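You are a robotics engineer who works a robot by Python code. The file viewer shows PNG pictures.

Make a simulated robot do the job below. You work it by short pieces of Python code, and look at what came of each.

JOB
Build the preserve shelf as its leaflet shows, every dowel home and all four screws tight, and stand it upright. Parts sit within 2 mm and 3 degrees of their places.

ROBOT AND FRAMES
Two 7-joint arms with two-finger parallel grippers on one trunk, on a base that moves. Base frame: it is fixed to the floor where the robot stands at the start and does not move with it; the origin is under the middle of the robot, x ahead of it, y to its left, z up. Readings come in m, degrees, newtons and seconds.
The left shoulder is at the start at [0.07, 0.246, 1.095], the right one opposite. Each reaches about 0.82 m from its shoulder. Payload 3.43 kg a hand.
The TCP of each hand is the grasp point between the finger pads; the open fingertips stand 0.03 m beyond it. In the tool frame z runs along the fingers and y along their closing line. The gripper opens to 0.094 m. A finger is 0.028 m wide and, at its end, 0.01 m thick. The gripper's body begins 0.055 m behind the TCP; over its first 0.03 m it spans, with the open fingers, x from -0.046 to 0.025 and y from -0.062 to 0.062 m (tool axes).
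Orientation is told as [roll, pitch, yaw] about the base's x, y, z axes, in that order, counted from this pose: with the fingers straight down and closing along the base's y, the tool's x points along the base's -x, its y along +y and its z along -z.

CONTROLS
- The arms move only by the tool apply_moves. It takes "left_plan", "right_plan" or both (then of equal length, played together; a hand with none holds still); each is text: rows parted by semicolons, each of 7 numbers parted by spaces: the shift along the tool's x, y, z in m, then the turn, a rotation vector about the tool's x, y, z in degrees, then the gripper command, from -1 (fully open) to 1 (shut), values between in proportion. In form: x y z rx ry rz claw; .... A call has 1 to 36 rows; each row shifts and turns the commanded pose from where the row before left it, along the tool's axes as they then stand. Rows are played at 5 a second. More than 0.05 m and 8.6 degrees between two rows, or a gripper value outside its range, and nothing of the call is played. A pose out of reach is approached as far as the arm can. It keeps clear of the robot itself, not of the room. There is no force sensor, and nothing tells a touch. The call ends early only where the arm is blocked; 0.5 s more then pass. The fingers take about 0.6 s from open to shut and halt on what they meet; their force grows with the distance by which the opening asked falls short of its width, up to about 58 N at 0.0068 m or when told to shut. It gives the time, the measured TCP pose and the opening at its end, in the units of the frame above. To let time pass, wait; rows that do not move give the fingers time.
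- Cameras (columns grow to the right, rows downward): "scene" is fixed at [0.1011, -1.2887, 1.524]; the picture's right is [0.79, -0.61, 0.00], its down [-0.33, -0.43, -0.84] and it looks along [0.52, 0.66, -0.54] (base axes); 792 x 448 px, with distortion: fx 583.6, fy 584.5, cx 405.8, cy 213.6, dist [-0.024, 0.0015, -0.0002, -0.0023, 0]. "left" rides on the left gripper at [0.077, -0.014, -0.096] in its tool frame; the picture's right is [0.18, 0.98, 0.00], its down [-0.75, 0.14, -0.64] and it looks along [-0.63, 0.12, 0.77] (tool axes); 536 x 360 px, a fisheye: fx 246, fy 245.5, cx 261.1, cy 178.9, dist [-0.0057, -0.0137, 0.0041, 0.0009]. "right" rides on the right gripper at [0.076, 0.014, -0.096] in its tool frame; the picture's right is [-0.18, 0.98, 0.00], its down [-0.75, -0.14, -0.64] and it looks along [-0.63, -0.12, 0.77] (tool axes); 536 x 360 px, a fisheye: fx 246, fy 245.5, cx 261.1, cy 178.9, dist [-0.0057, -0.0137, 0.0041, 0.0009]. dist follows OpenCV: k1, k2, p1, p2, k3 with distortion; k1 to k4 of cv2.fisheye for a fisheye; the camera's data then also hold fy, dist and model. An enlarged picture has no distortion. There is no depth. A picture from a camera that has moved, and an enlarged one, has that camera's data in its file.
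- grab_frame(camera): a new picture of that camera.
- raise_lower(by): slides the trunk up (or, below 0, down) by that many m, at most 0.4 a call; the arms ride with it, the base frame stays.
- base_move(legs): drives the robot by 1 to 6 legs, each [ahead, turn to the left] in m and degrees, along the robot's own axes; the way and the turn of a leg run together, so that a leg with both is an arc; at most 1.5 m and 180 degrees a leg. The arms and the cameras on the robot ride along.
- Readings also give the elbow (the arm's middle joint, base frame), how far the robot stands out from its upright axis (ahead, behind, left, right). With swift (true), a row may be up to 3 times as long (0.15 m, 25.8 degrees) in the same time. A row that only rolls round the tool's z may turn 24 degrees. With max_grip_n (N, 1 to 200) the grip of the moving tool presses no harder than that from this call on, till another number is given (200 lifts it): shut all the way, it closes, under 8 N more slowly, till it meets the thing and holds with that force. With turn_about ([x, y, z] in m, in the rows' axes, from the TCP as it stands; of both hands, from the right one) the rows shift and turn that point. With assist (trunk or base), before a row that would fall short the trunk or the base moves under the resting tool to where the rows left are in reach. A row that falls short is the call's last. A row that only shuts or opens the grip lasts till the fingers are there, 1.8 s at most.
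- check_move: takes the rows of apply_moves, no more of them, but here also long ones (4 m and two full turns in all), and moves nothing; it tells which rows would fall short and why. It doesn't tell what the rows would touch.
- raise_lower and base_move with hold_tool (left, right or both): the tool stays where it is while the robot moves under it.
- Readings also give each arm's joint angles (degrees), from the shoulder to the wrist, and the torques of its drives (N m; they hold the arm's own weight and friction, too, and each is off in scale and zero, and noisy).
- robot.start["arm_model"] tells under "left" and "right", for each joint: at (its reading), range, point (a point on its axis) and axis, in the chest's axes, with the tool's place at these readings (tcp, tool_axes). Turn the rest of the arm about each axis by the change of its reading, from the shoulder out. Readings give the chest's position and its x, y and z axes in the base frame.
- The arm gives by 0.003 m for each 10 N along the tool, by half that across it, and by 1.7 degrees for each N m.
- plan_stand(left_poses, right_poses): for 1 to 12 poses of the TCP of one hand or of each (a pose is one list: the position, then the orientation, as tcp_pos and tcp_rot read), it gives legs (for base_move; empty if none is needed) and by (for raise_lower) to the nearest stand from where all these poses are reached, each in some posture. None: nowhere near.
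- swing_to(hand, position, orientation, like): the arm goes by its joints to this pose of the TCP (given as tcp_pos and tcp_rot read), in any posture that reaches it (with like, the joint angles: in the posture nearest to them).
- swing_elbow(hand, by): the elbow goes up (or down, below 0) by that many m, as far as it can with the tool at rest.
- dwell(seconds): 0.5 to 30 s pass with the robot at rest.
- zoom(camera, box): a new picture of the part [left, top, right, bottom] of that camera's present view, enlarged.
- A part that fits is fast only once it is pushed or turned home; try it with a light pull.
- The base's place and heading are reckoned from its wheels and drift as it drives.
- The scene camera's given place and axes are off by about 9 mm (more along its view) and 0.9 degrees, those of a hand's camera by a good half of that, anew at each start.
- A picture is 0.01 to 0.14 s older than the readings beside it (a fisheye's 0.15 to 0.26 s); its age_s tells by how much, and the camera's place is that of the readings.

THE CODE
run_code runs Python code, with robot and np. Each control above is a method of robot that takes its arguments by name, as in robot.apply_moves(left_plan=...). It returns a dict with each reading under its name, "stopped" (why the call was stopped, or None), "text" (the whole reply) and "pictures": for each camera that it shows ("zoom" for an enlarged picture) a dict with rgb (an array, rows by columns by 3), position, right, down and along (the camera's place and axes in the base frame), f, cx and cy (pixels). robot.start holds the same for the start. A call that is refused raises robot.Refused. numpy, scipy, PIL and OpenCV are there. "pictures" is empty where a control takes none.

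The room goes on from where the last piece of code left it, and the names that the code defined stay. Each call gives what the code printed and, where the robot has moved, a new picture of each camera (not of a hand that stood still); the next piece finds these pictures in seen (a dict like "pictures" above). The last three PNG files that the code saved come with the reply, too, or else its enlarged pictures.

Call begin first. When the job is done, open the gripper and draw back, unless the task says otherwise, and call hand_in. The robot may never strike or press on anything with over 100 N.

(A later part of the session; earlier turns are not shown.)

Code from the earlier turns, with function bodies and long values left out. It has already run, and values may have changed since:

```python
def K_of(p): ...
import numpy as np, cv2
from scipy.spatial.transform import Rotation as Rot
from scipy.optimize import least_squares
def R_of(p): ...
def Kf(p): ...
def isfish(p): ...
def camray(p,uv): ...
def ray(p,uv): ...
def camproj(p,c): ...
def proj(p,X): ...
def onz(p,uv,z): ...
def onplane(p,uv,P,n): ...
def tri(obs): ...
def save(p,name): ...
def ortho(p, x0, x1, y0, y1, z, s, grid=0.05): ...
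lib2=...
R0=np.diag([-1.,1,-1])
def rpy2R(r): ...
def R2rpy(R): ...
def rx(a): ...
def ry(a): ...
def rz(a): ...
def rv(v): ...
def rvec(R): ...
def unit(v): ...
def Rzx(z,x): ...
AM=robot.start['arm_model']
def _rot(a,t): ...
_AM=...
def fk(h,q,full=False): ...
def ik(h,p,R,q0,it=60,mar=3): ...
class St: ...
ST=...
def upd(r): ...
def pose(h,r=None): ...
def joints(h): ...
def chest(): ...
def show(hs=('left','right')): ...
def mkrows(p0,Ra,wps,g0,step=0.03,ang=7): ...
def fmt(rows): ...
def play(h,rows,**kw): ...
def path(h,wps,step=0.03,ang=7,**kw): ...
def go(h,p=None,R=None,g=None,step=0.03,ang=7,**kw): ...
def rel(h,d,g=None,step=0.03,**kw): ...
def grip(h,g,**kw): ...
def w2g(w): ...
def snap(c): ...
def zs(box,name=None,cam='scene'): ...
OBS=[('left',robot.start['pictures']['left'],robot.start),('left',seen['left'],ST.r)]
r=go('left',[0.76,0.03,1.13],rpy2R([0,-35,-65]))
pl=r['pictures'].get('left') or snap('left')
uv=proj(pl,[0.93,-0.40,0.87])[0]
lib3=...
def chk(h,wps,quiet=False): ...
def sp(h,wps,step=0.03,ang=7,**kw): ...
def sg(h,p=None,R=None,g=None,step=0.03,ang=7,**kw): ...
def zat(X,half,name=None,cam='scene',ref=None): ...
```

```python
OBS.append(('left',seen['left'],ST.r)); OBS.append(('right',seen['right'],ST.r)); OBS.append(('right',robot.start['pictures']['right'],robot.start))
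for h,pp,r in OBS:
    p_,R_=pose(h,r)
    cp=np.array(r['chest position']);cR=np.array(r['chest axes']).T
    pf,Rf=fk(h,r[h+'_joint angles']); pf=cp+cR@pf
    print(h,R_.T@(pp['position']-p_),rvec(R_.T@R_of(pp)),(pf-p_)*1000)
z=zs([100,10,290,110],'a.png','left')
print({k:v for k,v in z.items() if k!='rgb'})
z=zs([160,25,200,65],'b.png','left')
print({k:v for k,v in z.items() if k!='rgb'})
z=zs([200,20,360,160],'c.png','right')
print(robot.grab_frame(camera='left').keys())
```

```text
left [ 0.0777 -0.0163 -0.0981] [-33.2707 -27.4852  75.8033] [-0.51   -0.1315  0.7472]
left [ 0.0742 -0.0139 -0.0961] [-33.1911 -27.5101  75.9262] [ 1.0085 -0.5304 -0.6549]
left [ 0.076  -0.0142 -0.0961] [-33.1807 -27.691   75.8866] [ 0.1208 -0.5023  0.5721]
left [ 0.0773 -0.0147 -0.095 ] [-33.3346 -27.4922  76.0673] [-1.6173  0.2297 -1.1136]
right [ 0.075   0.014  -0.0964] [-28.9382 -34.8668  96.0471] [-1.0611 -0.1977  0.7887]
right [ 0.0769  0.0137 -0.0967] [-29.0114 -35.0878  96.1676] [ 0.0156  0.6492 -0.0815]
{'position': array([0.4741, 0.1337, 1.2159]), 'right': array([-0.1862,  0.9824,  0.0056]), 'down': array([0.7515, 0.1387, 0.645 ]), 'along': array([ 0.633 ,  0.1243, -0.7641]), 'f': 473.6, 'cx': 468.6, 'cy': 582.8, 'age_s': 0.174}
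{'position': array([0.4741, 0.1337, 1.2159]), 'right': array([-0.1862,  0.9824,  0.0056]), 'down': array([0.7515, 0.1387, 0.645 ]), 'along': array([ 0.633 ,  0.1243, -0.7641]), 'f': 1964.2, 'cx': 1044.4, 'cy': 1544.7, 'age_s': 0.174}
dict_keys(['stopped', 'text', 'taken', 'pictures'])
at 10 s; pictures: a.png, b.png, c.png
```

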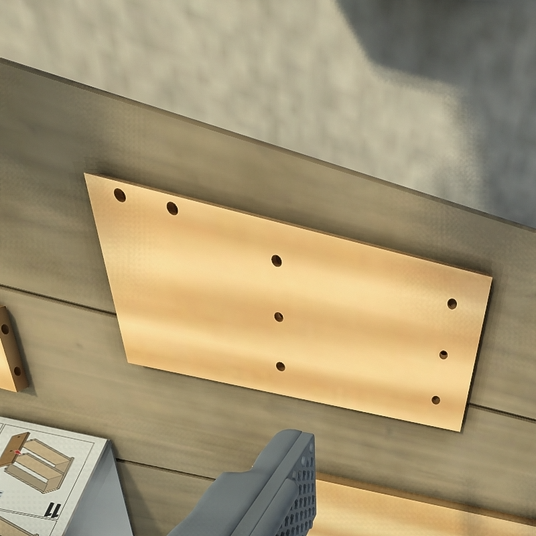

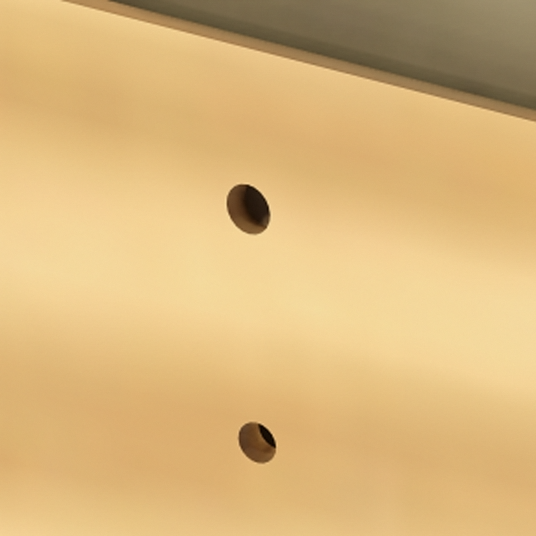

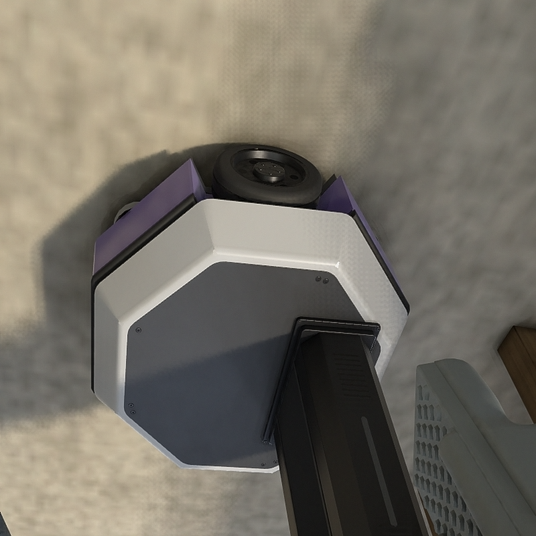

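```python
lib4='''
from scipy import ndimage as ndi
def basis(n):
    n=unit(n); a=np.array([1.,0,0]) if abs(n[0])<0.9 else np.array([0,1.,0])
    u=unit(a-n*(a@n)); return u,np.cross(n,u)
def patch(p,X,u,v,hu,hv,s):
    a=np.arange(-hu,hu+s/2,s); b=np.arange(-hv,hv+s/2,s); A,B=np.meshgrid(a,b)
    P=np.array(X)+A[...,None]*u+B[...,None]*v
    uv=proj(p,P.reshape(-1,3)).reshape(A.shape+(2,)).astype(np.float32)
    H,W=p['rgb'].shape[:2]
    ok=(uv[...,0]>=0)&(uv[...,0]<=W-1)&(uv[...,1]>=0)&(uv[...,1]<=H-1)
    return cv2.remap(np.ascontiguousarray(p['rgb']),uv[...,0],uv[...,1],cv2.INTER_CUBIC,borderMode=cv2.BORDER_REPLICATE),ok
def fitcirc(P):
    w=np.ones(len(P),bool)
    for _ in range(4):
        A=np.c_[2*P[w],np.ones(w.sum())]; s=np.linalg.lstsq(A,(P[w]**2).sum(1),rcond=None)[0]
        c=s[:2]; r=np.sqrt(s[2]+c@c); e=np.linalg.norm(P-c,axis=1)-r
        w=np.abs(e)<max(2.0*np.std(e[w]),1e-9)
    return c,r,np.sqrt(np.mean(e**2))
def hole(p,X,n=(0,0,1),half=0.014,s=0.0001,rmin=0.002,rmax=0.0062,maxrms=0.00025,thr=0.72):
    u,v=basis(n); im,ok=patch(p,X,u,v,half,half,s)
    g=cv2.GaussianBlur(im[...,0].astype(np.float32),(0,0),1.5)
    N=g.shape[0]; c0=(N-1)/2; best=None
    bg=np.percentile(g,70)
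    for th in (thr,0.55,0.4):
        m=ndi.binary_fill_holes(g<bg*th); m=ndi.binary_opening(m,iterations=4); lab,k=ndi.label(m)
        for i in range(1,k+1):
            yy,xx=np.nonzero(lab==i); r=np.sqrt(len(yy)/np.pi)*s
            if r<rmin or r>rmax or xx.min()==0 or yy.min()==0 or xx.max()==N-1 or yy.max()==N-1 or not ok[yy,xx].all(): continue
            d=np.hypot(xx.mean()-c0,yy.mean()-c0)
            if best is None or d<best[0]: best=(d,xx.mean(),yy.mean(),r/s)
        if best is not None: break
    if best is None: return None
    _,cx,cy,r=best
    for it in range(2):
        th=np.linspace(0,2*np.pi,72,endpoint=False); rr=np.arange(r-9,r+9,0.25)
        xs=cx+np.cos(th)[:,None]*rr; ys=cy+np.sin(th)[:,None]*rr
        pr=ndi.map_coordinates(g,[ys,xs],order=1,mode='nearest'); gr=np.gradient(pr,axis=1)
        gr=np.maximum(gr-0.5*gr.max(1,keepdims=True),0); re=(gr*rr).sum(1)/np.maximum(gr.sum(1),1e-9)
        P=np.c_[cx+np.cos(th)*re,cy+np.sin(th)*re]; c,r,rms=fitcirc(P); cx,cy=c
    if rms*s>maxrms: return None
    Xc=np.array(X)+(cx-c0)*s*u+(cy-c0)*s*v
    return dict(X=Xc,uv=proj(p,Xc)[0],r=r*s,rms=rms*s,d=camray(p,proj(p,Xc))[0])
CAMT={'left':np.array([0.0765,-0.0145,-0.096]),'right':np.array([0.076,0.014,-0.0963])}
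def viewpose(h,X,R,D,k=-0.2):
    return np.array(X)-R@(CAMT[h]+D*unit([k,0,1]))
def zpts(cam,P,ref,pad=8,name=None):
    uv=proj(ref,P); H,W=ref['rgb'].shape[:2]
    b=[max(0,uv[:,0].min()-pad),max(0,uv[:,1].min()-pad),min(W,uv[:,0].max()+pad),min(H,uv[:,1].max()+pad)]
    return zs(b,name,cam)
'''
open('lib4.py','w').write(lib4); exec(lib4)
z=zs([100,10,290,110],None,'left')
HA=onz(z,[(119,194),(172,208),(276,260),(278,316),(280,366),(452,303),(443,354),(435,400)],0.79)
for X in HA:
    o=hole(z,X); print(o and (o['X'],o['r'],o['rms']))
CAL={'left':[],'right':[]}
def calview(h,rpy,D,C=None,k=-0.2):
    C=HA.mean(0) if C is None else C
    R=rpy2R(rpy); p_=viewpose(h,C,R,D,k)
    if not chk(h,[(p_,R)],True): return
    go(h,p_,R); robot.dwell(seconds=0.5)
    ref=snap(h); z=zpts(h,HA,ref,14)
    o=[hole(z,X) for X in HA]
    CAL[h].append(dict(z={k:v for k,v in z.items()},r=ST.r,o=o,cmd=(p_,R)))
    print(rpy,D,p_,sum(x is not None for x in o),'f',z['f'])
for rpy,D in [([0,0,0],0.33),([0,-20,0],0.3),([0,15,0],0.3),([20,0,0],0.3),([-25,0,0],0.3),([0,0,-45],0.3),([0,0,-90],0.3),([0,-20,-90],0.33),([0,0,-135],0.3),([0,0,-45],0.24),([0,0,45],0.3),([0,0,90],0.3),([0,-35,0],0.28),([0,0,0],0.24)]:
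    calview('left',rpy,D)
```

```text
(array([ 0.5249, -0.1007,  0.79  ]), np.float64(0.0036672595057237736), np.float64(4.10852526741654e-05))
(array([ 0.5258, -0.0666,  0.79  ]), np.float64(0.003661590716003287), np.float64(3.7146285162940224e-05))
(array([0.5438, 0.0032, 0.79  ]), np.float64(0.003681194968263512), np.float64(4.99299143769285e-05))
(array([0.5818, 0.0022, 0.79  ]), np.float64(0.0033691357921867486), np.float64(5.8828727413749054e-05))
(array([0.6199, 0.0012, 0.79  ]), np.float64(0.003642247781601175), np.float64(4.7848023895570865e-05))
(array([0.5472, 0.1364, 0.79  ]), np.float64(0.0036504355251351386), np.float64(4.6117449005064275e-05))
(array([0.5853, 0.1354, 0.79  ]), np.float64(0.003352542883255668), np.float64(8.450079541654193e-05))
(array([0.6234, 0.1345, 0.79  ]), np.float64(0.003658480246467457), np.float64(4.372068254911993e-05))
[0, 0, 0] 0.33 [0.5806 0.0451 1.0176] 8 f 478.6
[0, -20, 0] 0.3 [0.5176 0.0451 0.9823] 8 f 421.0
left hand would fall short: row 2 (row 2: the arm is stretched; short by 0.014 m and 4.0 degrees; no clear posture reaches the last pose from here; it does with the base 0.1 m ahead and 0.0 to the left; it does with the tool turned by [0.0, -30.0, 0.0] degrees about the base axes; with assist the robot looks for a place from which the rows are in reach)
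[20, 0, 0] 0.3 [ 0.5865 -0.0235  0.9812] 5 f 435.0
[-25, 0, 0] 0.3 [0.5865 0.1275 0.9635] 8 f 491.8
[0, 0, -45] 0.3 [0.5915 0.0284 0.9882] 8 f 419.9
[0, 0, -90] 0.3 [0.5833 0.013  0.9882] 5 f 631.9
[0, -20, -90] 0.33 [0.5833 0.0974 1.0079] 5 f 723.9
[0, 0, -135] 0.3 [0.5665 0.0079 0.9882] 5 f 594.8
[0, 0, -45] 0.24 [0.5999 0.0201 0.9293] 8 f 341.9
[0, 0, 45] 0.3 [0.571  0.0534 0.9882] 3 f 645.0
[0, 0, 90] 0.3 [0.5543 0.0483 0.9882] 2 f 657.3
[0, -35, 0] 0.28 [0.4841 0.0451 0.9487] 4 f 382.3
[0, 0, 0] 0.24 [0.5982 0.0451 0.9293] 8 f 344.6
at 45 s; pictures: scene, left, 092_zoom.png, 097_zoom.png, 102_zoom.png
```

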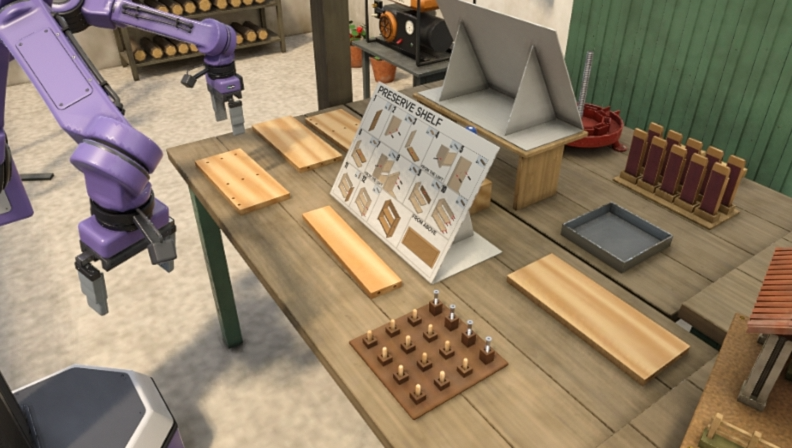

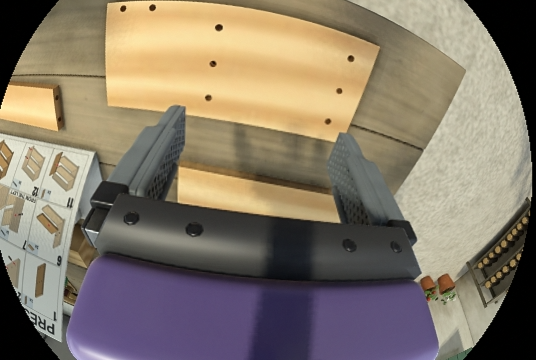

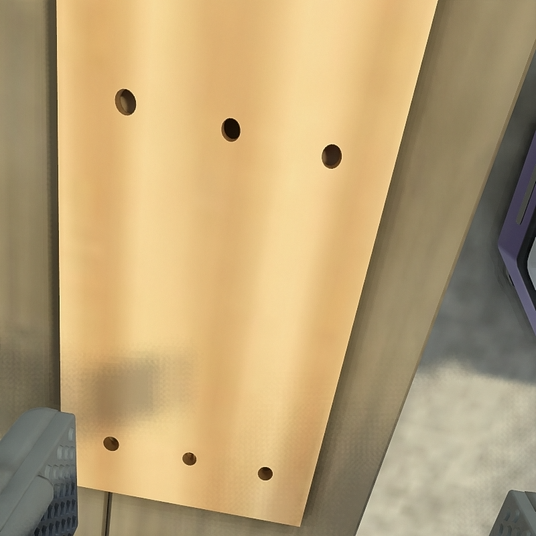

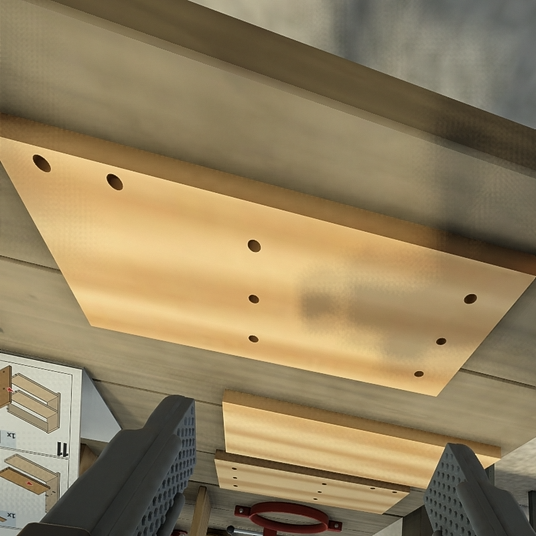

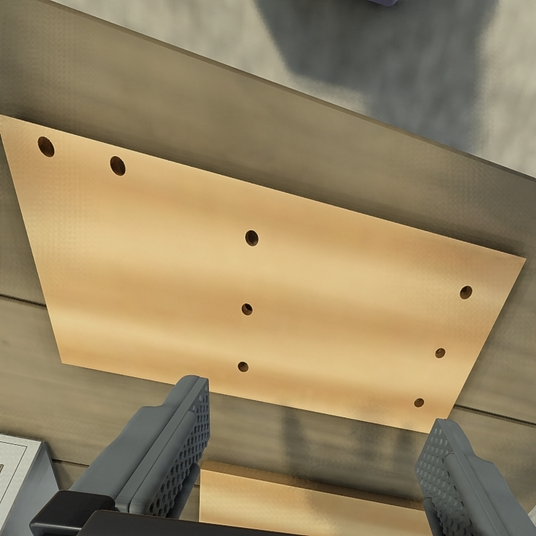

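```python
def fkw(h,r):
    cp=np.array(r['chest position']);cR=np.array(r['chest axes']).T
    pf,Rf=fk(h,r[h+'_joint angles']); return cp+cR@pf,cR@Rf
def srcs(h,v):
    return [(np.array(v['z']['position']),R_of(v['z'])),pose(h,v['r']),fkw(h,v['r'])]
def calib(h,views,H0,fixH=False,usef=False):
    n=len(views); RC0=np.mean([rvec(pose(h,v['r'])[1].T@R_of(v['z'])) for v in views],0)
    x0=np.r_[H0[:,:2].ravel(),H0[0,2],np.zeros(6),CAMT[h],RC0,CAMT[h],RC0,0,np.zeros(6*n)]
    SS=[srcs(h,v) for v in views]
    def un(x):
        Hh=np.c_[x[:16].reshape(8,2),np.full(8,x[16])]
        return Hh,x[17:35].reshape(3,6),x[35],x[36:].reshape(n,6)
    def res(x,rep=False):
        Hh,M,fs,V=un(x); E=[];Ep=[];Ei=[]
        for v,S,d in zip(views,SS,V):
            pc=S[0][0]+d[:3]; Rc=S[0][1]@rv(d[3:])
            for X,o in zip(Hh,v['o']):
                if o is None: continue
                c=Rc.T@(X-pc); c=unit(c*np.array([1+fs,1+fs,1])); e=np.cross(c,o['d'])*np.linalg.norm(X-pc); Ei.append(e); E.append(e/0.00006)
            ep=[]
            for (ps,Rs),m in zip(S,M):
                # compare at the TCP
                pp=ps+Rs@m[:3];RR=Rs@rv(m[3:])
                e=np.r_[(pp-pc)*1000,rvec(RR@Rc.T)]; ep.append(e); E.append(e/np.array([.8,.8,.8,.1,.1,.1]))
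            Ep.append(ep)
        E.append([fs/(0.01 if usef else 1e-7)])
        if fixH: E.append(((Hh-H0)[:,:2]-(Hh-H0)[:,:2].mean(0)).ravel()/0.0003)
        if rep: return np.array(Ei),np.array(Ep)
        return np.concatenate(E)
    s=least_squares(res,x0,x_scale=np.where(np.abs(x0)>-1,1,1)*1.0,method='lm')
    Hh,M,fs,V=un(s.x); Ei,Ep=res(s.x,True)
    cov=np.linalg.inv(s.jac.T@s.jac); sd=np.sqrt(np.diag(cov))
    print('img rms mm',1000*np.sqrt((Ei**2).sum(1).mean()),'fs',fs,sd[35]); print('M',M); print('sd',sd[17:23],sd[16]); print('pose resid sd',Ep.std(0))
    return Hh,M,Ep
views=[v for v in CAL['left'] if sum(o is not None for o in v['o'])>=2]
HL,ML,Ep=calib('left',views,HA,usef=True)
print(HL); print(Ep[:,0]); 
HL,ML,Ep=calib('left',views,HA)
print(HL)
for v in views: print((v['cmd'][0]-pose('left',v['r'])[0])*1000)
```

```text
img rms mm 0.022281187711560093 fs 0.0005340365207387714 0.0009303198085143644
M [[  0.0005   0.005   -0.0031   0.086   -0.1713   0.0413]
 [  0.0748  -0.0134  -0.1022 -33.0854 -27.6428  76.0473]
 [  0.0745  -0.0135  -0.1019 -33.0809 -27.635   76.0351]]
sd [0.0004 0.0009 0.0014 0.0453 0.0982 0.0932] 0.0006080495739748019
pose resid sd [[0.7185 0.4648 0.345  0.0495 0.0596 0.0624]
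 [0.5401 0.5919 0.3798 0.0472 0.085  0.0582]
 [0.4198 0.5475 0.6449 0.0362 0.0543 0.0576]]
[[ 0.5275 -0.1127  0.778 ]
 [ 0.5285 -0.0771  0.778 ]
 [ 0.5474 -0.0042  0.778 ]
 [ 0.587  -0.0053  0.778 ]
 [ 0.6266 -0.0064  0.778 ]
 [ 0.5512  0.1345  0.778 ]
 [ 0.5908  0.1334  0.778 ]
 [ 0.6305  0.1323  0.778 ]]
[[-1.2834 -0.2419 -0.539  -0.0613 -0.0656  0.0401]
 [-0.4718 -0.4164  0.4662 -0.0809 -0.0035  0.0279]
 [-0.2151  0.1301  0.2251  0.0664 -0.0324 -0.0666]
 [ 0.4678 -0.1554  0.123   0.0032  0.077  -0.0198]
 [-0.807  -1.3444 -0.6281 -0.0241 -0.071   0.145 ]
 [ 0.6236 -0.6765  0.0191  0.0919 -0.1112  0.0151]
 [ 1.2773 -0.2826  0.2346 -0.0218  0.0223  0.0174]
 [ 0.4216 -0.7993 -0.2231  0.0208  0.0607 -0.0731]
 [ 0.0638  0.1987  0.0658  0.0237  0.0168 -0.0883]
 [ 0.9235 -0.9108  0.3567 -0.0072  0.0577 -0.0283]
 [-0.8378 -0.1186 -0.1525 -0.0017  0.0182 -0.0926]
 [-0.0237 -0.6503  0.5092 -0.0842  0.0652  0.0143]
 [-0.4163  0.3383 -0.2504 -0.0098 -0.0721 -0.0194]]
img rms mm 0.022306860543176456 fs 6.187349381345968e-12 9.999999942587701e-08
M [[  0.0004   0.0051  -0.0032   0.0812  -0.1659   0.0461]
 [  0.0748  -0.0134  -0.1023 -33.0943 -27.6405  76.0493]
 [  0.0744  -0.0136  -0.1019 -33.0898 -27.6327  76.037 ]]
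sd [0.0004 0.0009 0.0014 0.0445 0.0977 0.0928] 0.0006079670321080426
pose resid sd [[0.7188 0.4601 0.3447 0.049  0.0597 0.0619]
 [0.5411 0.5922 0.3765 0.0463 0.0849 0.0595]
 [0.4222 0.5521 0.6542 0.0374 0.0544 0.0569]]
[[ 0.5275 -0.1128  0.778 ]
 [ 0.5285 -0.0771  0.778 ]
 [ 0.5474 -0.0042  0.778 ]
 [ 0.587  -0.0054  0.778 ]
 [ 0.6267 -0.0064  0.778 ]
 [ 0.5512  0.1346  0.778 ]
 [ 0.5909  0.1335  0.778 ]
 [ 0.6305  0.1324  0.778 ]]
[0.0685 1.1318 2.2916]
[0.7071 0.1318 1.1647]
[ 1.552  -1.9223 -2.6179]
[ 1.052   1.9253 -2.1211]
[-2.269  -0.9063  2.9742]
[ 0.1868 -2.9334  0.3742]
[ 0.8868  0.5015 -0.6043]
[-0.5513  0.1876  0.1742]
[0.7515 1.5732 0.1394]
[-0.8751 -0.724   0.8742]
[ 0.2868  0.4969 -0.4258]
[ 0.0509  0.4318 -0.048 ]
[ 0.9189 -1.9682 -0.1606]
at 45 s; pictures: none, as the robot has not moved
```

```python
lib5='''
def pnp(Xs,ds,p0,R0_):
    def res(x):
        R=R0_@rv(x[3:]); return np.concatenate([np.cross(unit(R.T@(X-p0-x[:3]*.001)),d)*1000 for X,d in zip(Xs,ds)])
    s=least_squares(res,np.zeros(6)); return p0+s.x[:3]*.001,R0_@rv(s.x[3:])
def fkw(h,r):
    cp=np.array(r['chest position']);cR=np.array(r['chest axes']).T
    pf,Rf=fk(h,r[h+'_joint angles']); return cp+cR@pf,cR@Rf
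def avgR(Rs): return Rot.from_matrix(np.array(Rs)).mean().as_matrix()
def toolpose(h,r=None,pic=None):
    r=r or ST.r; M=MM[h]; Rm=rv(M[1,3:]); L=[pose(h,r)]
    S=[(fkw(h,r),M[2])]
    if pic is not None: S.append(((np.array(pic.get('pos0',pic['position'])),pic.get('R0',R_of(pic))),M[0]))
    for (ps,Rs),m in S:
        pc=ps+Rs@m[:3];Rc=Rs@rv(m[3:]); Rt=Rc@Rm.T; L.append((pc-Rt@M[1,:3],Rt))
    return np.mean([l[0] for l in L],0),avgR([l[1] for l in L])
def setcam(q,pc,Rc):
    q['position']=pc;q['right'],q['down'],q['along']=Rc.T; return q
def fix(h,pic,r=None):
    q=dict(pic)
    if h=='scene':
        if 'scene' in MM: setcam(q,np.array(pic['position'])+MM['scene'][:3],R_of(pic)@rv(MM['scene'][3:]))
        return q
    q['pos0']=np.array(pic['position']);q['R0']=R_of(pic)
    pt,Rt=toolpose(h,r,q); M=MM[h]; q['tp']=pt;q['tR']=Rt
    return setcam(q,pt+Rt@M[1,:3],Rt@rv(M[1,3:]))
def snap(c): return fix(c,robot.grab_frame(camera=c)['pictures'][c])
def zs(box,name=None,cam='scene'):
    z=robot.zoom(camera=cam,box=[float(b) for b in box])['pictures']['zoom']
    if name: save(z,name)
    return fix(cam,z)
def blank():
    save(np.zeros((8,8,3)),'none.png')
'''
open('lib5.py','w').write(lib5); exec(lib5)
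MM={'left':ML}; HA=HL.copy()
def locate(h):
    ref=snap(h); z=zpts(h,HA,ref,14); o=[hole(z,X) for X in HA]
    ii=[i for i in range(8) if o[i]]
    pc,Rc=pnp(HA[ii],[o[i]['d'] for i in ii],z['position'],R_of(z))
    Rt=Rc@rv(MM[h][1,3:]).T
    return pc-Rt@MM[h][1,:3],Rt,z['tp']
a=locate('left'); print(a[0],R2rpy(a[1]),a[2])
cum=np.zeros(3)
for d in [[0,0,0],[0,0,0],[1,0,0],[1,0,0],[1,0,0],[-0.5,0,0],[-0.5,0,0],[0,1,0],[0,1,0],[0,-.5,0],[0,0,1],[0,0,10],[0,0,-10],[0,0,0]]:
    r=play('left',[np.r_[np.array(d)*.001,0,0,0,-1]]); cum+=d
    b=locate('left'); print(d,cum,a[1].T@(b[0]-a[0])*1000,rvec(a[1].T@b[1]),'read',a[1].T@(b[2]-a[0])*1000,r['clock'])
blank()
```

```text
[0.5973 0.0469 0.9294] [ 0.0426  0.0941 -0.1047] [0.5971 0.047  0.9293]
[0, 0, 0] [0. 0. 0.] [ 0.1358 -0.0334 -0.0613] [ 0.001  -0.0316 -0.002 ] read [0.1794 0.0987 0.5436] 44.9
[0, 0, 0] [0. 0. 0.] [ 0.2153 -0.0402 -0.2213] [-0.0037 -0.0791 -0.0076] read [0.1629 0.4739 0.3788] 45.2
[1, 0, 0] [1. 0. 0.] [ 0.1036 -0.037  -0.1794] [-0.0073 -0.0622 -0.0118] read [0.1302 0.4488 0.4106] 45.5
[1, 0, 0] [2. 0. 0.] [ 1.067  -0.2912 -0.0504] [ 0.0324 -0.0848 -0.0159] read [ 1.6959 -0.9348  0.7477] 46.1
[1, 0, 0] [3. 0. 0.] [ 1.8425 -0.9136 -0.1299] [ 0.0169 -0.0497 -0.0433] read [ 1.6759 -1.0384  0.8078] 46.3
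[-0.5, 0, 0] [2.5 0.  0. ] [ 1.9123 -1.0365 -0.0715] [ 0.0125 -0.0465 -0.0148] read [ 1.8019 -0.9522  0.7554] 46.6
[-0.5, 0, 0] [2. 0. 0.] [ 2.1218 -0.9849 -0.0625] [ 0.0167 -0.1032 -0.0111] read [ 1.3026 -0.7499 -0.4014] 47.3
[0, 1, 0] [2. 1. 0.] [ 1.2362 -0.5529 -0.699 ] [ 0.0105 -0.0308  0.0069] read [ 1.1156 -0.0414  0.4506] 47.9
[0, 1, 0] [2. 2. 0.] [ 1.7846  0.1902 -0.8469] [ 0.0065 -0.0734 -0.0177] read [ 0.5658  1.206  -0.3111] 48.3
[0, -0.5, 0] [2.  1.5 0. ] [ 0.9415  0.8851 -0.6928] [ 0.0259 -0.0367 -0.0106] read [ 0.5639  1.3002 -0.2932] 48.5
[0, 0, 1] [2.  1.5 1. ] [ 0.9795  0.8598 -0.6227] [ 0.0274 -0.0732 -0.01  ] read [0.5546 0.7577 0.6995] 49.1
[0, 0, 10] [ 2.   1.5 11. ] [1.8723 0.373  9.3831] [-0.0185 -0.0017  0.0219] read [ 1.3775  0.6978 11.5005] 49.7
[0, 0, -10] [2.  1.5 1. ] [ 1.5881 -0.2125  1.2517] [ 0.0406 -0.0819 -0.0076] read [0.9289 0.0557 2.7674] 50.6
[0, 0, 0] [2.  1.5 1. ] [1.4108 0.178  1.864 ] [-0.0109 -0.0545  0.0258] read [1.0816 0.0449 2.4722] 50.9
at 51 s; pictures: scene, none.png
```

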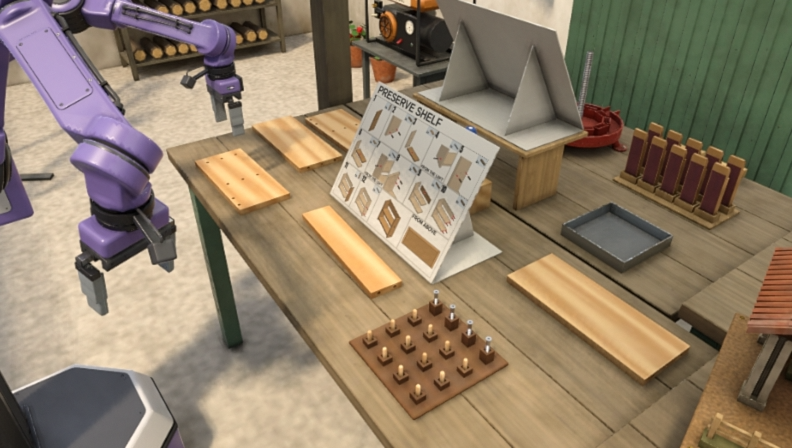

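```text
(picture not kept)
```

```python
def tst(ds,dw=1.0,nz=0):
    global cum
    for d in ds:
        r=play('left',[np.r_[np.array(d)*.001,0,0,0,-1]]+[np.r_[0,0,0,0,0,0,-1]]*nz); cum+=d
        if dw: upd(robot.dwell(seconds=dw))
        b=locate('left'); e=a[1].T@(b[0]-a[0])*1000; print(d,cum,'err',e-cum,rvec(a[1].T@b[1]),'read err',a[1].T@(b[2]-b[0])*1000,ST.r['clock'],ST.r['chest position'])
tst([[0,0,0],[0,0,0],[1,0,0],[1,0,0],[-0.5,0,0],[-0.5,0,0],[0,1,0],[0,1,0],[0,-.5,0],[0,0,1],[0,0,10],[0,0,-10],[0,0,10],[0,0,-10],[0,0,0]])
print()
tst([[1,0,0],[1,0,0],[-0.5,0,0],[-0.5,0,0],[0,1,0],[0,1,0],[0,-.5,0],[0,0,1],[0,0,10],[0,0,-10],[0,0,10],[0,0,-10]],0.5,8)
blank()
```

```text
[0, 0, 0] [2.  1.5 1. ] err [-0.5902 -1.4818  0.636 ] [-0.0117 -0.0645 -0.0083] read err [-0.4853  0.0903  0.8928] 52.2 [0.0001, -0.0007, 1.0938]
[0, 0, 0] [2.  1.5 1. ] err [-0.5174 -1.3698  0.684 ] [ 0.0148 -0.0806 -0.005 ] read err [-0.4918 -0.0231  0.8783] 53.5 [-0.0, -0.0007, 1.0938]
[1, 0, 0] [3.  1.5 1. ] err [-0.9755 -0.9704 -0.2178] [ 0.0075 -0.0728 -0.0083] read err [ 0.0093 -0.0658  0.7457] 54.8 [-0.0, -0.0007, 1.0938]
[1, 0, 0] [4.  1.5 1. ] err [-0.795  -1.4298  0.0886] [-0.0015 -0.0515 -0.0207] read err [-0.3231  0.1638  0.5286] 56.4 [-0.0, -0.0007, 1.0938]
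[-0.5, 0, 0] [3.5 1.5 1. ] err [-0.2561 -1.4657  0.1343] [ 0.0042 -0.0552 -0.0104] read err [-0.1486  0.0839  0.5903] 57.6 [-0.0, -0.0007, 1.0938]
[-0.5, 0, 0] [3.  1.5 1. ] err [-1.2845 -1.3946 -0.7943] [ 0.0174 -0.056  -0.0006] read err [-0.3924 -0.345   0.6759] 59.2 [-0.0, -0.0007, 1.0938]
[0, 1, 0] [3.  2.5 1. ] err [-0.5732 -1.8593 -0.6196] [ 0.0413 -0.0679 -0.0121] read err [-0.4385 -0.9239  1.2233] 60.6 [-0.0, -0.0007, 1.0938]
[0, 1, 0] [3.  3.5 1. ] err [-0.5187 -1.6506 -0.4707] [ 0.0221 -0.0627 -0.0163] read err [-0.4468 -0.0388  0.1856] 62.0 [-0.0, -0.0007, 1.0938]
[0, -0.5, 0] [3. 3. 1.] err [-0.6768 -1.2812 -0.3802] [ 0.0197 -0.0561 -0.0151] read err [-0.4725  0.0763  0.3928] 63.3 [-0.0, -0.0007, 1.0938]
[0, 0, 1] [3. 3. 2.] err [ 0.0097 -0.8554 -0.2635] [ 0.0124 -0.0541 -0.0132] read err [ 0.0579 -0.3174  0.3807] 64.9 [-0.0, -0.0007, 1.0938]
[0, 0, 10] [ 3.  3. 12.] err [-0.0323 -1.1737 -0.8349] [-0.0028 -0.0361 -0.0045] read err [-0.0451  0.3381  1.3904] 66.5 [0.0001, -0.0007, 1.0938]
[0, 0, -10] [3. 3. 2.] err [-0.2177 -1.27    0.3675] [ 0.0038 -0.0282 -0.0083] read err [-0.0096 -0.5934  0.4589] 68.0 [-0.0, -0.0007, 1.0938]
[0, 0, 10] [ 3.  3. 12.] err [-0.399  -1.5116 -0.9365] [-0.0036 -0.0297 -0.0082] read err [-0.2162 -0.039   0.7422] 69.7 [0.0001, -0.0007, 1.0938]
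[0, 0, -10] [3. 3. 2.] err [-0.3865 -1.5385 -0.4799] [ 0.0266 -0.0554 -0.017 ] read err [0.0961 0.8632 0.6724] 71.3 [-0.0, -0.0007, 1.0938]
[0, 0, 0] [3. 3. 2.] err [-0.3355 -1.5422 -0.5223] [ 0.0165 -0.0678 -0.0163] read err [0.0109 0.9339 0.714 ] 72.5 [-0.0, -0.0007, 1.0938]

[1, 0, 0] [4. 3. 2.] err [-1.2767 -1.4938 -0.5167] [ 0.033  -0.0741 -0.0147] read err [-0.1446  0.8525  0.4027] 74.9 [-0.0, -0.0007, 1.0938]
[1, 0, 0] [5. 3. 2.] err [-1.0667 -1.8663 -0.4015] [ 0.0277 -0.0655 -0.01  ] read err [-0.3157 -0.2868  1.3514] 77.3 [-0.0, -0.0007, 1.0938]
[-0.5, 0, 0] [4.5 3.  2. ] err [-0.5775 -1.884  -0.4133] [ 0.0194 -0.0592 -0.0126] read err [-0.3048 -0.2691  1.3632] 79.7 [-0.0, -0.0007, 1.0938]
[-0.5, 0, 0] [4. 3. 2.] err [-0.8516 -1.283  -0.2411] [ 0.006  -0.0309 -0.0155] read err [-0.7522 -0.2736  1.0458] 82.1 [-0.0, -0.0007, 1.0938]
[0, 1, 0] [4. 4. 2.] err [-0.6921 -0.981  -0.0926] [ 0.0286 -0.0698 -0.009 ] read err [-0.09    0.2112  0.6692] 84.5 [-0.0, -0.0007, 1.0938]
[0, 1, 0] [4. 5. 2.] err [-0.6884 -1.9672 -0.0917] [ 0.0338 -0.0702 -0.009 ] read err [-0.0934  0.1989  0.6683] 86.9 [-0.0, -0.0007, 1.0938]
[0, -0.5, 0] [4.  4.5 2. ] err [-0.6694 -1.4997 -0.0901] [ 0.0239 -0.0703 -0.0108] read err [-0.1116  0.2304  0.6675] 89.3 [-0.0, -0.0007, 1.0938]
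[0, 0, 1] [4.  4.5 3. ] err [-1.4016 -1.1918 -0.1789] [ 0.012  -0.0394 -0.0137] read err [-0.58    0.0238  0.4217] 91.7 [-0.0, -0.0007, 1.0938]
[0, 0, 10] [ 4.   4.5 13. ] err [-1.6255 -1.4447 -0.2821] [-0.0036 -0.0404 -0.0132] read err [0.0199 0.4275 1.0114] 94.1 [-0.0, -0.0007, 1.0938]
[0, 0, -10] [4.  4.5 3. ] err [-1.007  -2.2751  0.159 ] [ 0.0295 -0.0499 -0.005 ] read err [-0.5036 -0.5951  0.298 ] 96.5 [0.0003, -0.0006, 1.0965]
[0, 0, 10] [ 4.   4.5 13. ] err [-0.9507 -1.542  -0.4851] [ 0.017  -0.0501 -0.0086] read err [-0.2629 -0.2065  0.2989] 98.9 [0.0002, -0.0006, 1.0965]
[0, 0, -10] [4.  4.5 3. ] err [-1.0785 -0.3857 -0.6823] [ 0.0266 -0.0813 -0.0089] read err [-0.3265  0.095   0.7093] 101.3 [0.0002, -0.0006, 1.0965]
at 101 s; pictures: scene, left, none.png
```

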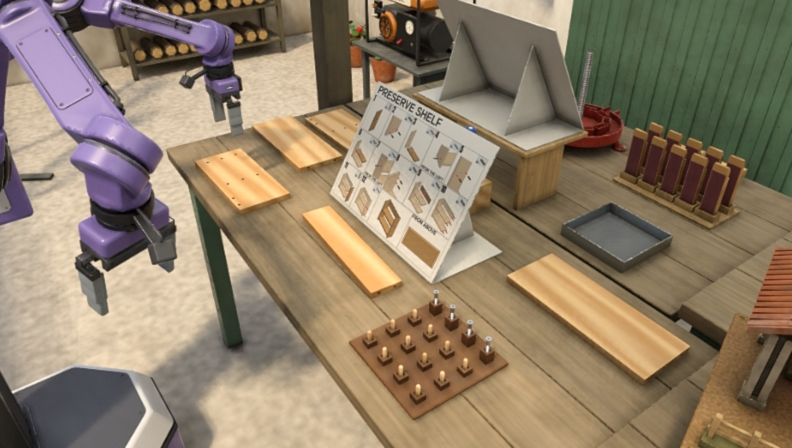

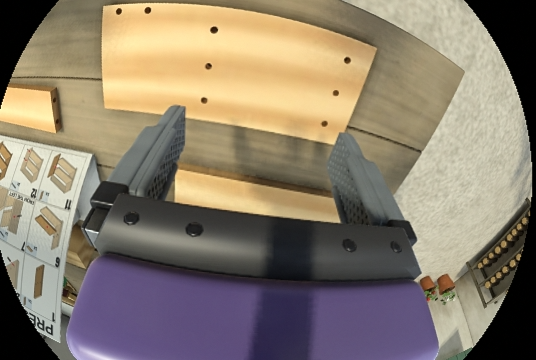

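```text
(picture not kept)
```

```python
lib6='''
if not hasattr(ST,'cmd'): ST.cmd={}
def meas(h): return toolpose(h) if h in MM else pose(h)
def sync(h=None):
    for k in ([h] if h else ['left','right']): ST.cmd[k]=meas(k)
def cmd(h): return ST.cmd[h][0].copy(),ST.cmd[h][1].copy()
def lag(h):
    p,R=meas(h); c,Rc=ST.cmd[h]; return np.r_[(c-p)*1000,rvec(Rc@R.T)]
def blend(h,a=0.4):
    e=lag(h); c,Rc=ST.cmd[h]
    if np.linalg.norm(e[:3])>6 or np.linalg.norm(e[3:])>2: print('big lag',h,e); a=1
    ST.cmd[h]=(c-a*e[:3]/1000,rv(-a*e[3:])@Rc)
def adv(h,rows,ta=None):
    p,R=ST.cmd[h]
    for r in rows: p=p+R@r[:3]; R=R@rv(r[3:6])
    ST.cmd[h]=(p,R); ST.grip[h]=rows[-1][6]
def short(r): return bool(r.get('stopped')) or 'short' in r['text']
def play(h,rows,free=True,settle=0,**kw):
    r=None; rows=[np.array(x,float) for x in rows]
    n=int(np.ceil(len(rows)/36)); k=int(np.ceil(len(rows)/n)); ST.bad=False
    for i in range(0,len(rows),k):
        r=upd(robot.apply_moves(**{h+'_plan':fmt(rows[i:i+k])},**kw)); adv(h,rows[i:i+k])
        if short(r):
            print('SHORT/STOP:',[l for l in r['text'].split(chr(10)) if 'short' in l or 'stop' in l or 'block' in l or 'back' in l]); ST.bad=True; sync(h); break
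    if settle: upd(robot.dwell(seconds=settle))
    if free and not ST.bad: blend(h,0.4 if settle else 0.15)
    return r
def path(h,wps,step=0.03,ang=7,**kw):
    p,R=cmd(h); rows,g=mkrows(p,R,wps,ST.grip[h],step,ang)
    return play(h,rows,**kw)
def rel(h,d,g=None,step=0.03,**kw):
    return go(h,cmd(h)[0]+np.array(d,float),None,g,step,**kw)
def grip(h,g,**kw):
    kw.setdefault('free',False); return play(h,[np.r_[0,0,0,0,0,0,g]],**kw)
def chk(h,wps,quiet=False):
    p,R=cmd(h); rows,g=mkrows(p,R,wps,ST.grip[h],0.05,10)
    if len(rows)>36: rows,g=mkrows(p,R,wps,ST.grip[h],0.15,30)
    r=robot.check_move(**{h+'_plan':fmt(rows)}); ok='every row is in reach' in r['text']
    if not ok or not quiet: print(r['text'])
    return ok
def wait(s=0.6): return upd(robot.dwell(seconds=s))
def base(legs,**kw):
    r=upd(robot.base_move(legs=legs,**kw)); wait(0.5); sync(); print('base',ST.r['robot x, y, heading'],'out',ST.r['stands out']); return r
def trunk(by,**kw):
    r=upd(robot.raise_lower(by=by,**kw)); wait(0.5); sync(); print('chest',ST.r['chest position']); return r
def swing(h,p,R,like=None):
    kw={} if like is None else dict(like=[float(x) for x in like])
    r=upd(robot.swing_to(hand=h,position=[float(x) for x in p],orientation=[float(x) for x in R2rpy(R)],**kw)); wait(0.5); sync(h); return r
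def ruler(im,step=50):
    im=np.ascontiguousarray(im).copy(); H,W=im.shape[:2]
    for x in range(0,W,step): cv2.line(im,(x,0),(x,6),(0,255,255),1); cv2.putText(im,str(x),(x+2,16),0,0.35,(0,255,255),1)
    for y in range(step,H,step): cv2.line(im,(0,y),(6,y),(0,255,255),1); cv2.putText(im,str(y),(8,y+4),0,0.35,(0,255,255),1)
    return im
'''
open('lib6.py','w').write(lib6); exec(lib6)
sync()
sp('left',[([0.55,0.1,1.03],None),([0.35,0.45,1.05],None)])
sp('right',[([0.25,-0.5,1.03],rpy2R([0,0,20])),([0.42,-0.25,1.03],None),([0.55,-0.05,1.03],None)])
for rpy,D in [([0,0,0],0.33),([0,-20,0],0.3),([0,-20,30],0.25),([25,0,0],0.3),([-15,0,0],0.3),([0,0,45],0.3),([0,0,90],0.3),([0,-20,90],0.33),([0,0,135],0.3),([0,0,45],0.24),([0,0,-30],0.3),([0,0,-60],0.3),([0,-35,0],0.28),([0,0,0],0.24)]:
    calview('right',rpy,D)
views=[v for v in CAL['right'] if sum(o is not None for o in v['o'])>=3]
blank()
```

```text
right hand would fall short: row 11, 13, 14, 15, 16, 17, 18, 19, 20, 21, 22 (row 11: the arm would meet the robot's body; short by 0.042 m and 0.0 degrees; another posture of the arm reaches the last pose; with assist the robot looks for a place from which the rows are in reach)
Traceback (most recent call last):
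  File "code15", line 58, in <module>
    sp('right',[([0.25,-0.5,1.03],rpy2R([0,0,20])),([0.42,-0.25,1.03],None),([0.55,-0.05,1.03],None)])
    ~~^^^^^^^^^^^^^^^^^^^^^^^^^^^^^^^^^^^^^^^^^^^^^^^^^^^^^^^^^^^^^^^^^^^^^^^^^^^^^^^^^^^^^^^^^^^^^^^^
RuntimeError: not in reach
at 106 s; pictures: scene, left
```

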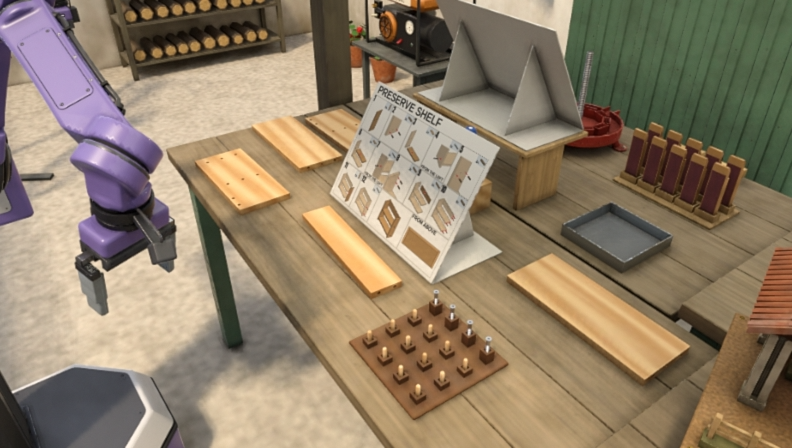

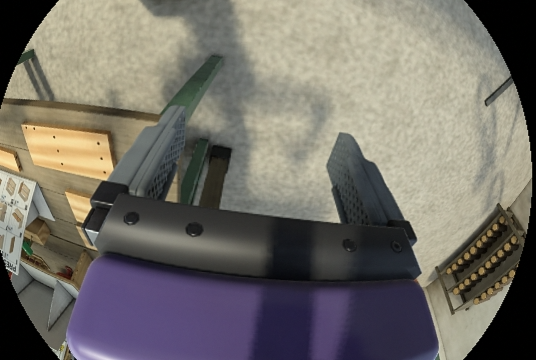

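```python
lib7='''
rng=np.random.default_rng(0)
def tochest(p,R,ch=None):
    cp,cR=ch or chest(); return cR.T@(np.array(p)-cp),cR.T@R
def margin(h,q): lim=_AM[h][5]; return np.minimum(q-lim[:,0],lim[:,1]-q)
def sols(h,p,R,n=40,ch=None):
    pc,Rc=tochest(p,R,ch); lim=_AM[h][5]; out=[]
    for i in range(n):
        q=ik(h,pc,Rc,lim[:,0]+rng.random(7)*(lim[:,1]-lim[:,0]),it=40)
        if q is not None and all(np.abs(q-o).max()>12 for o in out): out.append(q)
    return sorted(out,key=lambda q:-margin(h,q).min())
def psols(h,p,R,n=40,ch=None,top=8):
    S=sols(h,p,R,n,ch)
    for q in S[:top]: print(np.round(q).astype(int),'marg %.0f'%margin(h,q).min(),'elbow',np.round(fk(h,q,True)[2][3],2))
    if not S: print('none')
    return S
'''
open('lib7.py','w').write(lib7); exec(lib7)
show()
for p_,r_ in [([0.5,-0.2,1.0],[0,0,0]),([0.5,-0.3,0.85],[0,0,0]),([0.5,-0.2,0.9],[0,-90,0]),([0.5,-0.2,0.9],[0,-90,45])]:
    print(p_,r_); psols('right',p_,rpy2R(r_),60,top=14)
```

```text
left [0.3493, 0.4486, 1.0506] [0.0, 0.1, -0.1] w 0.094 q [138.4, 98.2, 70.7, 118.1, -6.1, -164.9, 98.4] el [0.066, 0.5384, 1.0779]
right [0.2007, -0.5812, 1.0297] [0.0, -14.7, 109.9] w 0.0938 q [161.2, 10.3, -73.9, 106.2, 40.5, -88.6, -165.3] el [0.1672, -0.3266, 1.3551]
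base [-0.0034, 0.0007, -0.0] chest [-0.0002, -0.0, 1.0953] t 105.8
[0.5, -0.2, 1.0] [0, 0, 0]
[ 120   47   69  101  -37 -106   84] marg 43 elbow [ 0.26 -0.44  0.1 ]
[  96   49   98  101  -39 -127   98] marg 37 elbow [ 0.28 -0.44  0.03]
[139  37  43 101 -28 -88  69] marg 31 elbow [ 0.24 -0.4   0.17]
[149  26  29 101 -18 -77  56] marg 21 elbow [ 0.23 -0.36  0.21]
[  78   45  120  101  -35 -147  113] marg 17 elbow [ 0.29 -0.43 -0.03]
[154  14  18 101  -5 -70  43] marg 16 elbow [ 0.22 -0.31  0.24]
[158  -2   6 101  17 -66  25] marg 12 elbow [ 0.21 -0.23  0.26]
[ 141   36   41  101  103   86 -163] marg 9 elbow [ 0.24 -0.4   0.18]
[ 75  43 124 101  18 154 168] marg 4 elbow [ 0.29 -0.43 -0.04]
[  72   42  128  101  -28 -160  124] marg 4 elbow [ 0.3  -0.42 -0.05]
[ 102   49   91  101   58  121 -169] marg 3 elbow [ 0.28 -0.45  0.04]
[157 -20  -7 101  44 -70   8] marg 3 elbow [ 0.2  -0.15  0.24]
[158  -2   6 101 161  66 169] marg 3 elbow [ 0.21 -0.24  0.26]
[ 150   24   26  101  123   75 -169] marg 3 elbow [ 0.23 -0.35  0.22]
[0.5, -0.3, 0.85] [0, 0, 0]
[  87   63   85  103  -63 -100   71] marg 41 elbow [ 0.23 -0.49 -0.01]
[119  55  44 103 -55 -79  61] marg 41 elbow [ 0.24 -0.47  0.07]
[110  59  57 103 -58 -86  65] marg 41 elbow [ 0.24 -0.48  0.04]
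[  67   62  109  103  -65 -111   75] marg 38 elbow [ 0.22 -0.49 -0.05]
[139  23   7 103 -23 -48  30] marg 31 elbow [ 0.27 -0.36  0.18]
[139  12   0 103  -4 -43  15] marg 31 elbow [ 0.28 -0.31  0.2 ]
[138   0  -8 103  20 -42  -3] marg 23 elbow [ 0.28 -0.25  0.2 ]
[ 125   51   36  103   88   73 -163] marg 9 elbow [ 0.24 -0.46  0.09]
[134 -15 -20 103  52 -49 -22] marg 8 elbow [ 0.29 -0.18  0.18]
[ 134  -17  -21  103 -152   50  131] marg 6 elbow [ 0.29 -0.17  0.17]
[ -57  128 -141  103  -53  -75   59] marg 6 elbow [ 0.24 -0.46  0.09]
[ 104   61   64  103   67   90 -167] marg 5 elbow [ 0.23 -0.49  0.03]
[ 136   34   16  103  113   56 -167] marg 5 elbow [ 0.26 -0.4   0.16]
[ 43  53 140 103  18 131 167] marg 5 elbow [ 0.22 -0.46 -0.12]
[0.5, -0.2, 0.9] [0, -90, 0]
[125  -5   7 131 -33 120 -44] marg 13 elbow [ 0.32 -0.22  0.14]
[122   9  12 131 -43 121 -56] marg 13 elbow [ 0.33 -0.28  0.13]
[103  49  35 131 -62 107 -85] marg 13 elbow [ 0.27 -0.45  0.02]
[ 67  64  73 131 -66  91 -97] marg 13 elbow [ 0.21 -0.49 -0.07]
[ 124    1    9  131 -134 -121 -146] marg 13 elbow [ 0.33 -0.24  0.14]
[  35   64  106  131  -67   81 -102] marg 13 elbow [ 0.17 -0.49 -0.12]
[ 89  58  51 131 -64  99 -92] marg 13 elbow [ 0.24 -0.48 -0.02]
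[  23   61  119  132  -67   76 -105] marg 12 elbow [ 0.15 -0.49 -0.14]
[ 15  59 127 132 154 -72 113] marg 10 elbow [ 0.13 -0.48 -0.16]
[   2   51  141  132  -65   64 -112] marg 6 elbow [ 0.1  -0.46 -0.19]
[ 119   23   17  131 -150 -119 -167] marg 5 elbow [ 0.32 -0.35  0.11]
[126 -20   3 131 -20 116 -28] marg 3 elbow [ 0.31 -0.15  0.14]
[ 42  65  99 131 161 -83 126] marg 3 elbow [ 0.17 -0.49 -0.11]
[ -1  50 144 132 148 -62 100] marg 3 elbow [ 0.09 -0.46 -0.2 ]
[0.5, -0.2, 0.9] [0, -90, 45]
[124  10 -11 120 -95 111 -31] marg 24 elbow [ 0.32 -0.3   0.14]
[  58   80   89  120 -120   29   -8] marg 24 elbow [ 0.14 -0.53 -0.04]
[  44   80  104  120 -123   27   -5] marg 24 elbow [ 0.13 -0.53 -0.05]
[ 127   26   -4  120  139  -93 -153] marg 19 elbow [ 0.3  -0.38  0.13]
[ 125   13  -10  120  153 -108 -142] marg 11 elbow [ 0.32 -0.32  0.14]
[ 127   40    1  120  125  -79 -163] marg 9 elbow [ 0.27 -0.43  0.11]
[  11   75  140  120   53  -20 -161] marg 7 elbow [ 0.11 -0.52 -0.09]
[114 -20 -26 120 -93 146 -34] marg 3 elbow [ 0.33 -0.16  0.09]
[   7   74  144  120 -142   19   13] marg 3 elbow [ 0.11 -0.52 -0.09]
[167 131  -6 120 119  22  95] marg 3 elbow [ 0.06 -0.46 -0.19]
[ 114  -20  -26  120 -156 -146  -97] marg 3 elbow [ 0.33 -0.16  0.09]
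[  31   79  117  120   66  -25 -169] marg 3 elbow [ 0.12 -0.53 -0.06]
[ 126   52    8  120  114  -66 -169] marg 3 elbow [ 0.24 -0.47  0.08]
[167 131  -6 120 -49 -22 -74] marg 3 elbow [ 0.06 -0.46 -0.19]
at 106 s; pictures: none, as the robot has not moved
```

```python
swing('right',[0.42,-0.3,1.05],rpy2R([0,0,0]),like=[120,47,69,101,-37,-106,84]); show(['right'])
sp('right',[([0.55,-0.05,1.03],None)])
for rpy,D in [([0,0,0],0.33),([0,-20,0],0.3),([0,-20,30],0.25),([25,0,0],0.3),([-15,0,0],0.3),([0,0,45],0.3),([0,0,90],0.3),([0,-20,90],0.33),([0,0,135],0.3),([0,0,45],0.24),([0,0,-30],0.3),([0,0,-60],0.3),([0,-35,0],0.28),([0,0,0],0.24)]:
    calview('right',rpy,D)
    z=CAL['right'][-1]['z']
views=[v for v in CAL['right'] if sum(o is not None for o in v['o'])>=3]
blank()
```

```text
right [0.4206, -0.3008, 1.0496] [0.2, -0.1, 0.1] w 0.0938 q [140.2, 69.4, 59.0, 116.1, -26.6, -120.9, 84.9] el [0.164, -0.5084, 1.1845]
base [-0.0034, 0.0007, -0.0] chest [0.0003, 0.0012, 1.0967] t 111.1
Traceback (most recent call last):
  File "code17", line 4, in <module>
    calview('right',rpy,D)
    ~~~~~~~^^^^^^^^^^^^^^^
  File "code11", line 63, in calview
    ref=snap(h); z=zpts(h,HA,ref,14)
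KeyError: 'right'
at 115 s; pictures: scene, right
```

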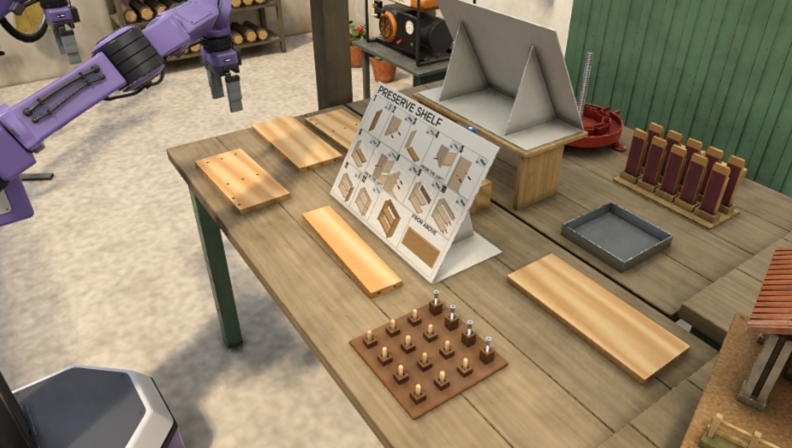

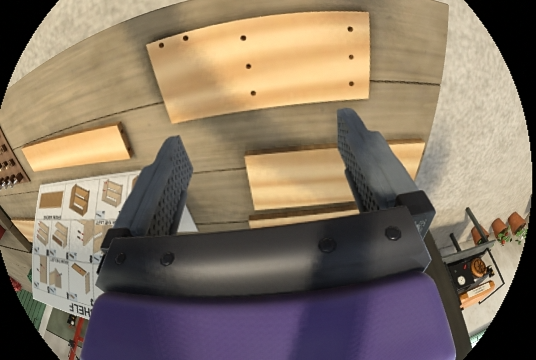

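```python
MM['right']=np.array([[0,0,0,0,0,0],[0.076,0.014,-0.0963,-28.97,-34.97,96.1],[0.076,0.014,-0.0963,-28.97,-34.97,96.1]],float)
def srcs(h,v):
    z=v['z']
    return [(np.array(z.get('pos0',z['position'])),z.get('R0',R_of(z))),pose(h,v['r']),fkw(h,v['r'])]
def calview(h,rpy,D,C=None,k=-0.22):
    C=HA.mean(0) if C is None else C
    R=rpy2R(rpy); p_=viewpose(h,C,R,D,k)
    if not chk(h,[(p_,R)],True): return
    go(h,p_,R,settle=0.7)
    ref=snap(h); z=zpts(h,HA,ref,14)
    o=[hole(z,X) for X in HA]
    CAL[h].append(dict(z={k:v for k,v in z.items()},r=ST.r,o=o,cmd=(p_,R)))
    print(rpy,D,p_,sum(x is not None for x in o),'f',z['f'],lag(h))
for rpy,D in [([0,0,0],0.33),([0,-20,0],0.3),([0,-20,30],0.25),([25,0,0],0.3),([-15,0,0],0.3),([0,0,45],0.3),([0,0,90],0.3),([0,-20,90],0.33),([0,0,135],0.3),([0,0,45],0.24),([0,0,-30],0.3),([0,0,-60],0.3),([0,-35,0],0.28),([0,0,0],0.24)]:
    calview('right',rpy,D)
views=[v for v in CAL['right'] if sum(o is not None for o in v['o'])>=3]
HR,MR,Ep=calib('right',views,HA); print(HR)
blank()
```

```text
[0, 0, 0] 0.33 [0.5788 0.0103 1.004 ] 8 f 472.5 [-0.1864 -0.6932  0.2974  0.0798  0.0503 -0.1006]
[0, -20, 0] 0.3 [0.5173 0.0103 0.9668] 8 f 419.2 [ 0.2005 -0.4818  1.5446  0.1121 -0.0444 -0.0522]
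[0, -20, 30] 0.25 [ 0.555  -0.0026  0.9246] 8 f 351.7 [-0.0219  0.1105  0.3287  0.1117 -0.0044  0.0157]
[25, 0, 0] 0.3 [ 0.5853 -0.0715  0.9503] 8 f 439.1 [ 0.364   0.159  -0.7545 -0.1406 -0.0069  0.0232]
right hand would fall short: row 5 (row 5: joint 2 at its end (1 is at the shoulder); short by 0.007 m and 2.0 degrees; no clear posture reaches the last pose from here; it does with the base 0.1 m ahead and 0.0 to the left; it does with the tool turned by [11.0, -10.0, 3.0] degrees about the base axes; with assist the robot looks for a place from which the rows are in reach)
[0, 0, 45] 0.3 [0.5918 0.0226 0.9747] 6 f 531.5 [ 0.5736 -0.6187  0.0291  0.0507 -0.0325  0.1703]
[0, 0, 90] 0.3 [0.5877 0.0359 0.9747] 6 f 643.3 [-0.368  -0.3095 -0.1202  0.0632 -0.0323  0.2254]
[0, -20, 90] 0.33 [ 0.5877 -0.0482  0.9921] 6 f 716.2 [-0.2378  0.3672  1.0367  0.0876 -0.0945  0.0399]
[0, 0, 135] 0.3 [0.5754 0.0424 0.9747] 8 f 457.3 [ 0.5994 -0.296  -0.1631  0.0181 -0.1308  0.0539]
[0, 0, 45] 0.24 [0.6009 0.0317 0.9161] 5 f 435.6 [-0.6503 -0.1741 -0.4776 -0.0075  0.2065 -0.0051]
[0, 0, -30] 0.3 [0.5767 0.0064 0.9747] 8 f 420.1 [ 0.504  -0.0523 -0.2613 -0.0863  0.2057  0.0137]
[0, 0, -60] 0.3 [0.5674 0.0073 0.9747] 6 f 581.2 [-0.2856  0.3151 -0.7925 -0.0769  0.0368 -0.0942]
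[0, -35, 0] 0.28 [0.4851 0.0103 0.9322] 8 f 381.4 [-1.1432 -0.2122 -0.7006  0.0468 -0.1633  0.0401]
[0, 0, 0] 0.24 [0.5981 0.0103 0.9161] 8 f 337.1 [-0.9078 -0.5049  0.0886  0.135   0.0602  0.0481]
img rms mm 0.020260655849512317 fs 2.1614964633729214e-11 9.99999988441359e-08
M [[ -0.0001   0.0009  -0.0016  -0.4529   0.3284  -0.1274]
 [  0.0769   0.0146  -0.0985 -29.4767 -35.0726  95.7174]
 [  0.0773   0.0143  -0.0987 -29.4928 -35.0605  95.7383]]
sd [0.0003 0.0008 0.0013 0.0373 0.0763 0.0688] 0.0006201979283102839
pose resid sd [[0.5649 0.4956 0.5388 0.0438 0.0429 0.0415]
 [0.484  0.7153 0.6281 0.0483 0.0573 0.0554]
 [0.6037 0.555  0.4649 0.0381 0.0391 0.0443]]
[[ 0.5263 -0.1145  0.7757]
 [ 0.5273 -0.0784  0.7757]
 [ 0.5465 -0.0046  0.7757]
 [ 0.5866 -0.0058  0.7757]
 [ 0.6267 -0.0069  0.7757]
 [ 0.5504  0.1358  0.7757]
 [ 0.5905  0.1347  0.7757]
 [ 0.6307  0.1336  0.7757]]
at 148 s; pictures: scene, right, none.png
```

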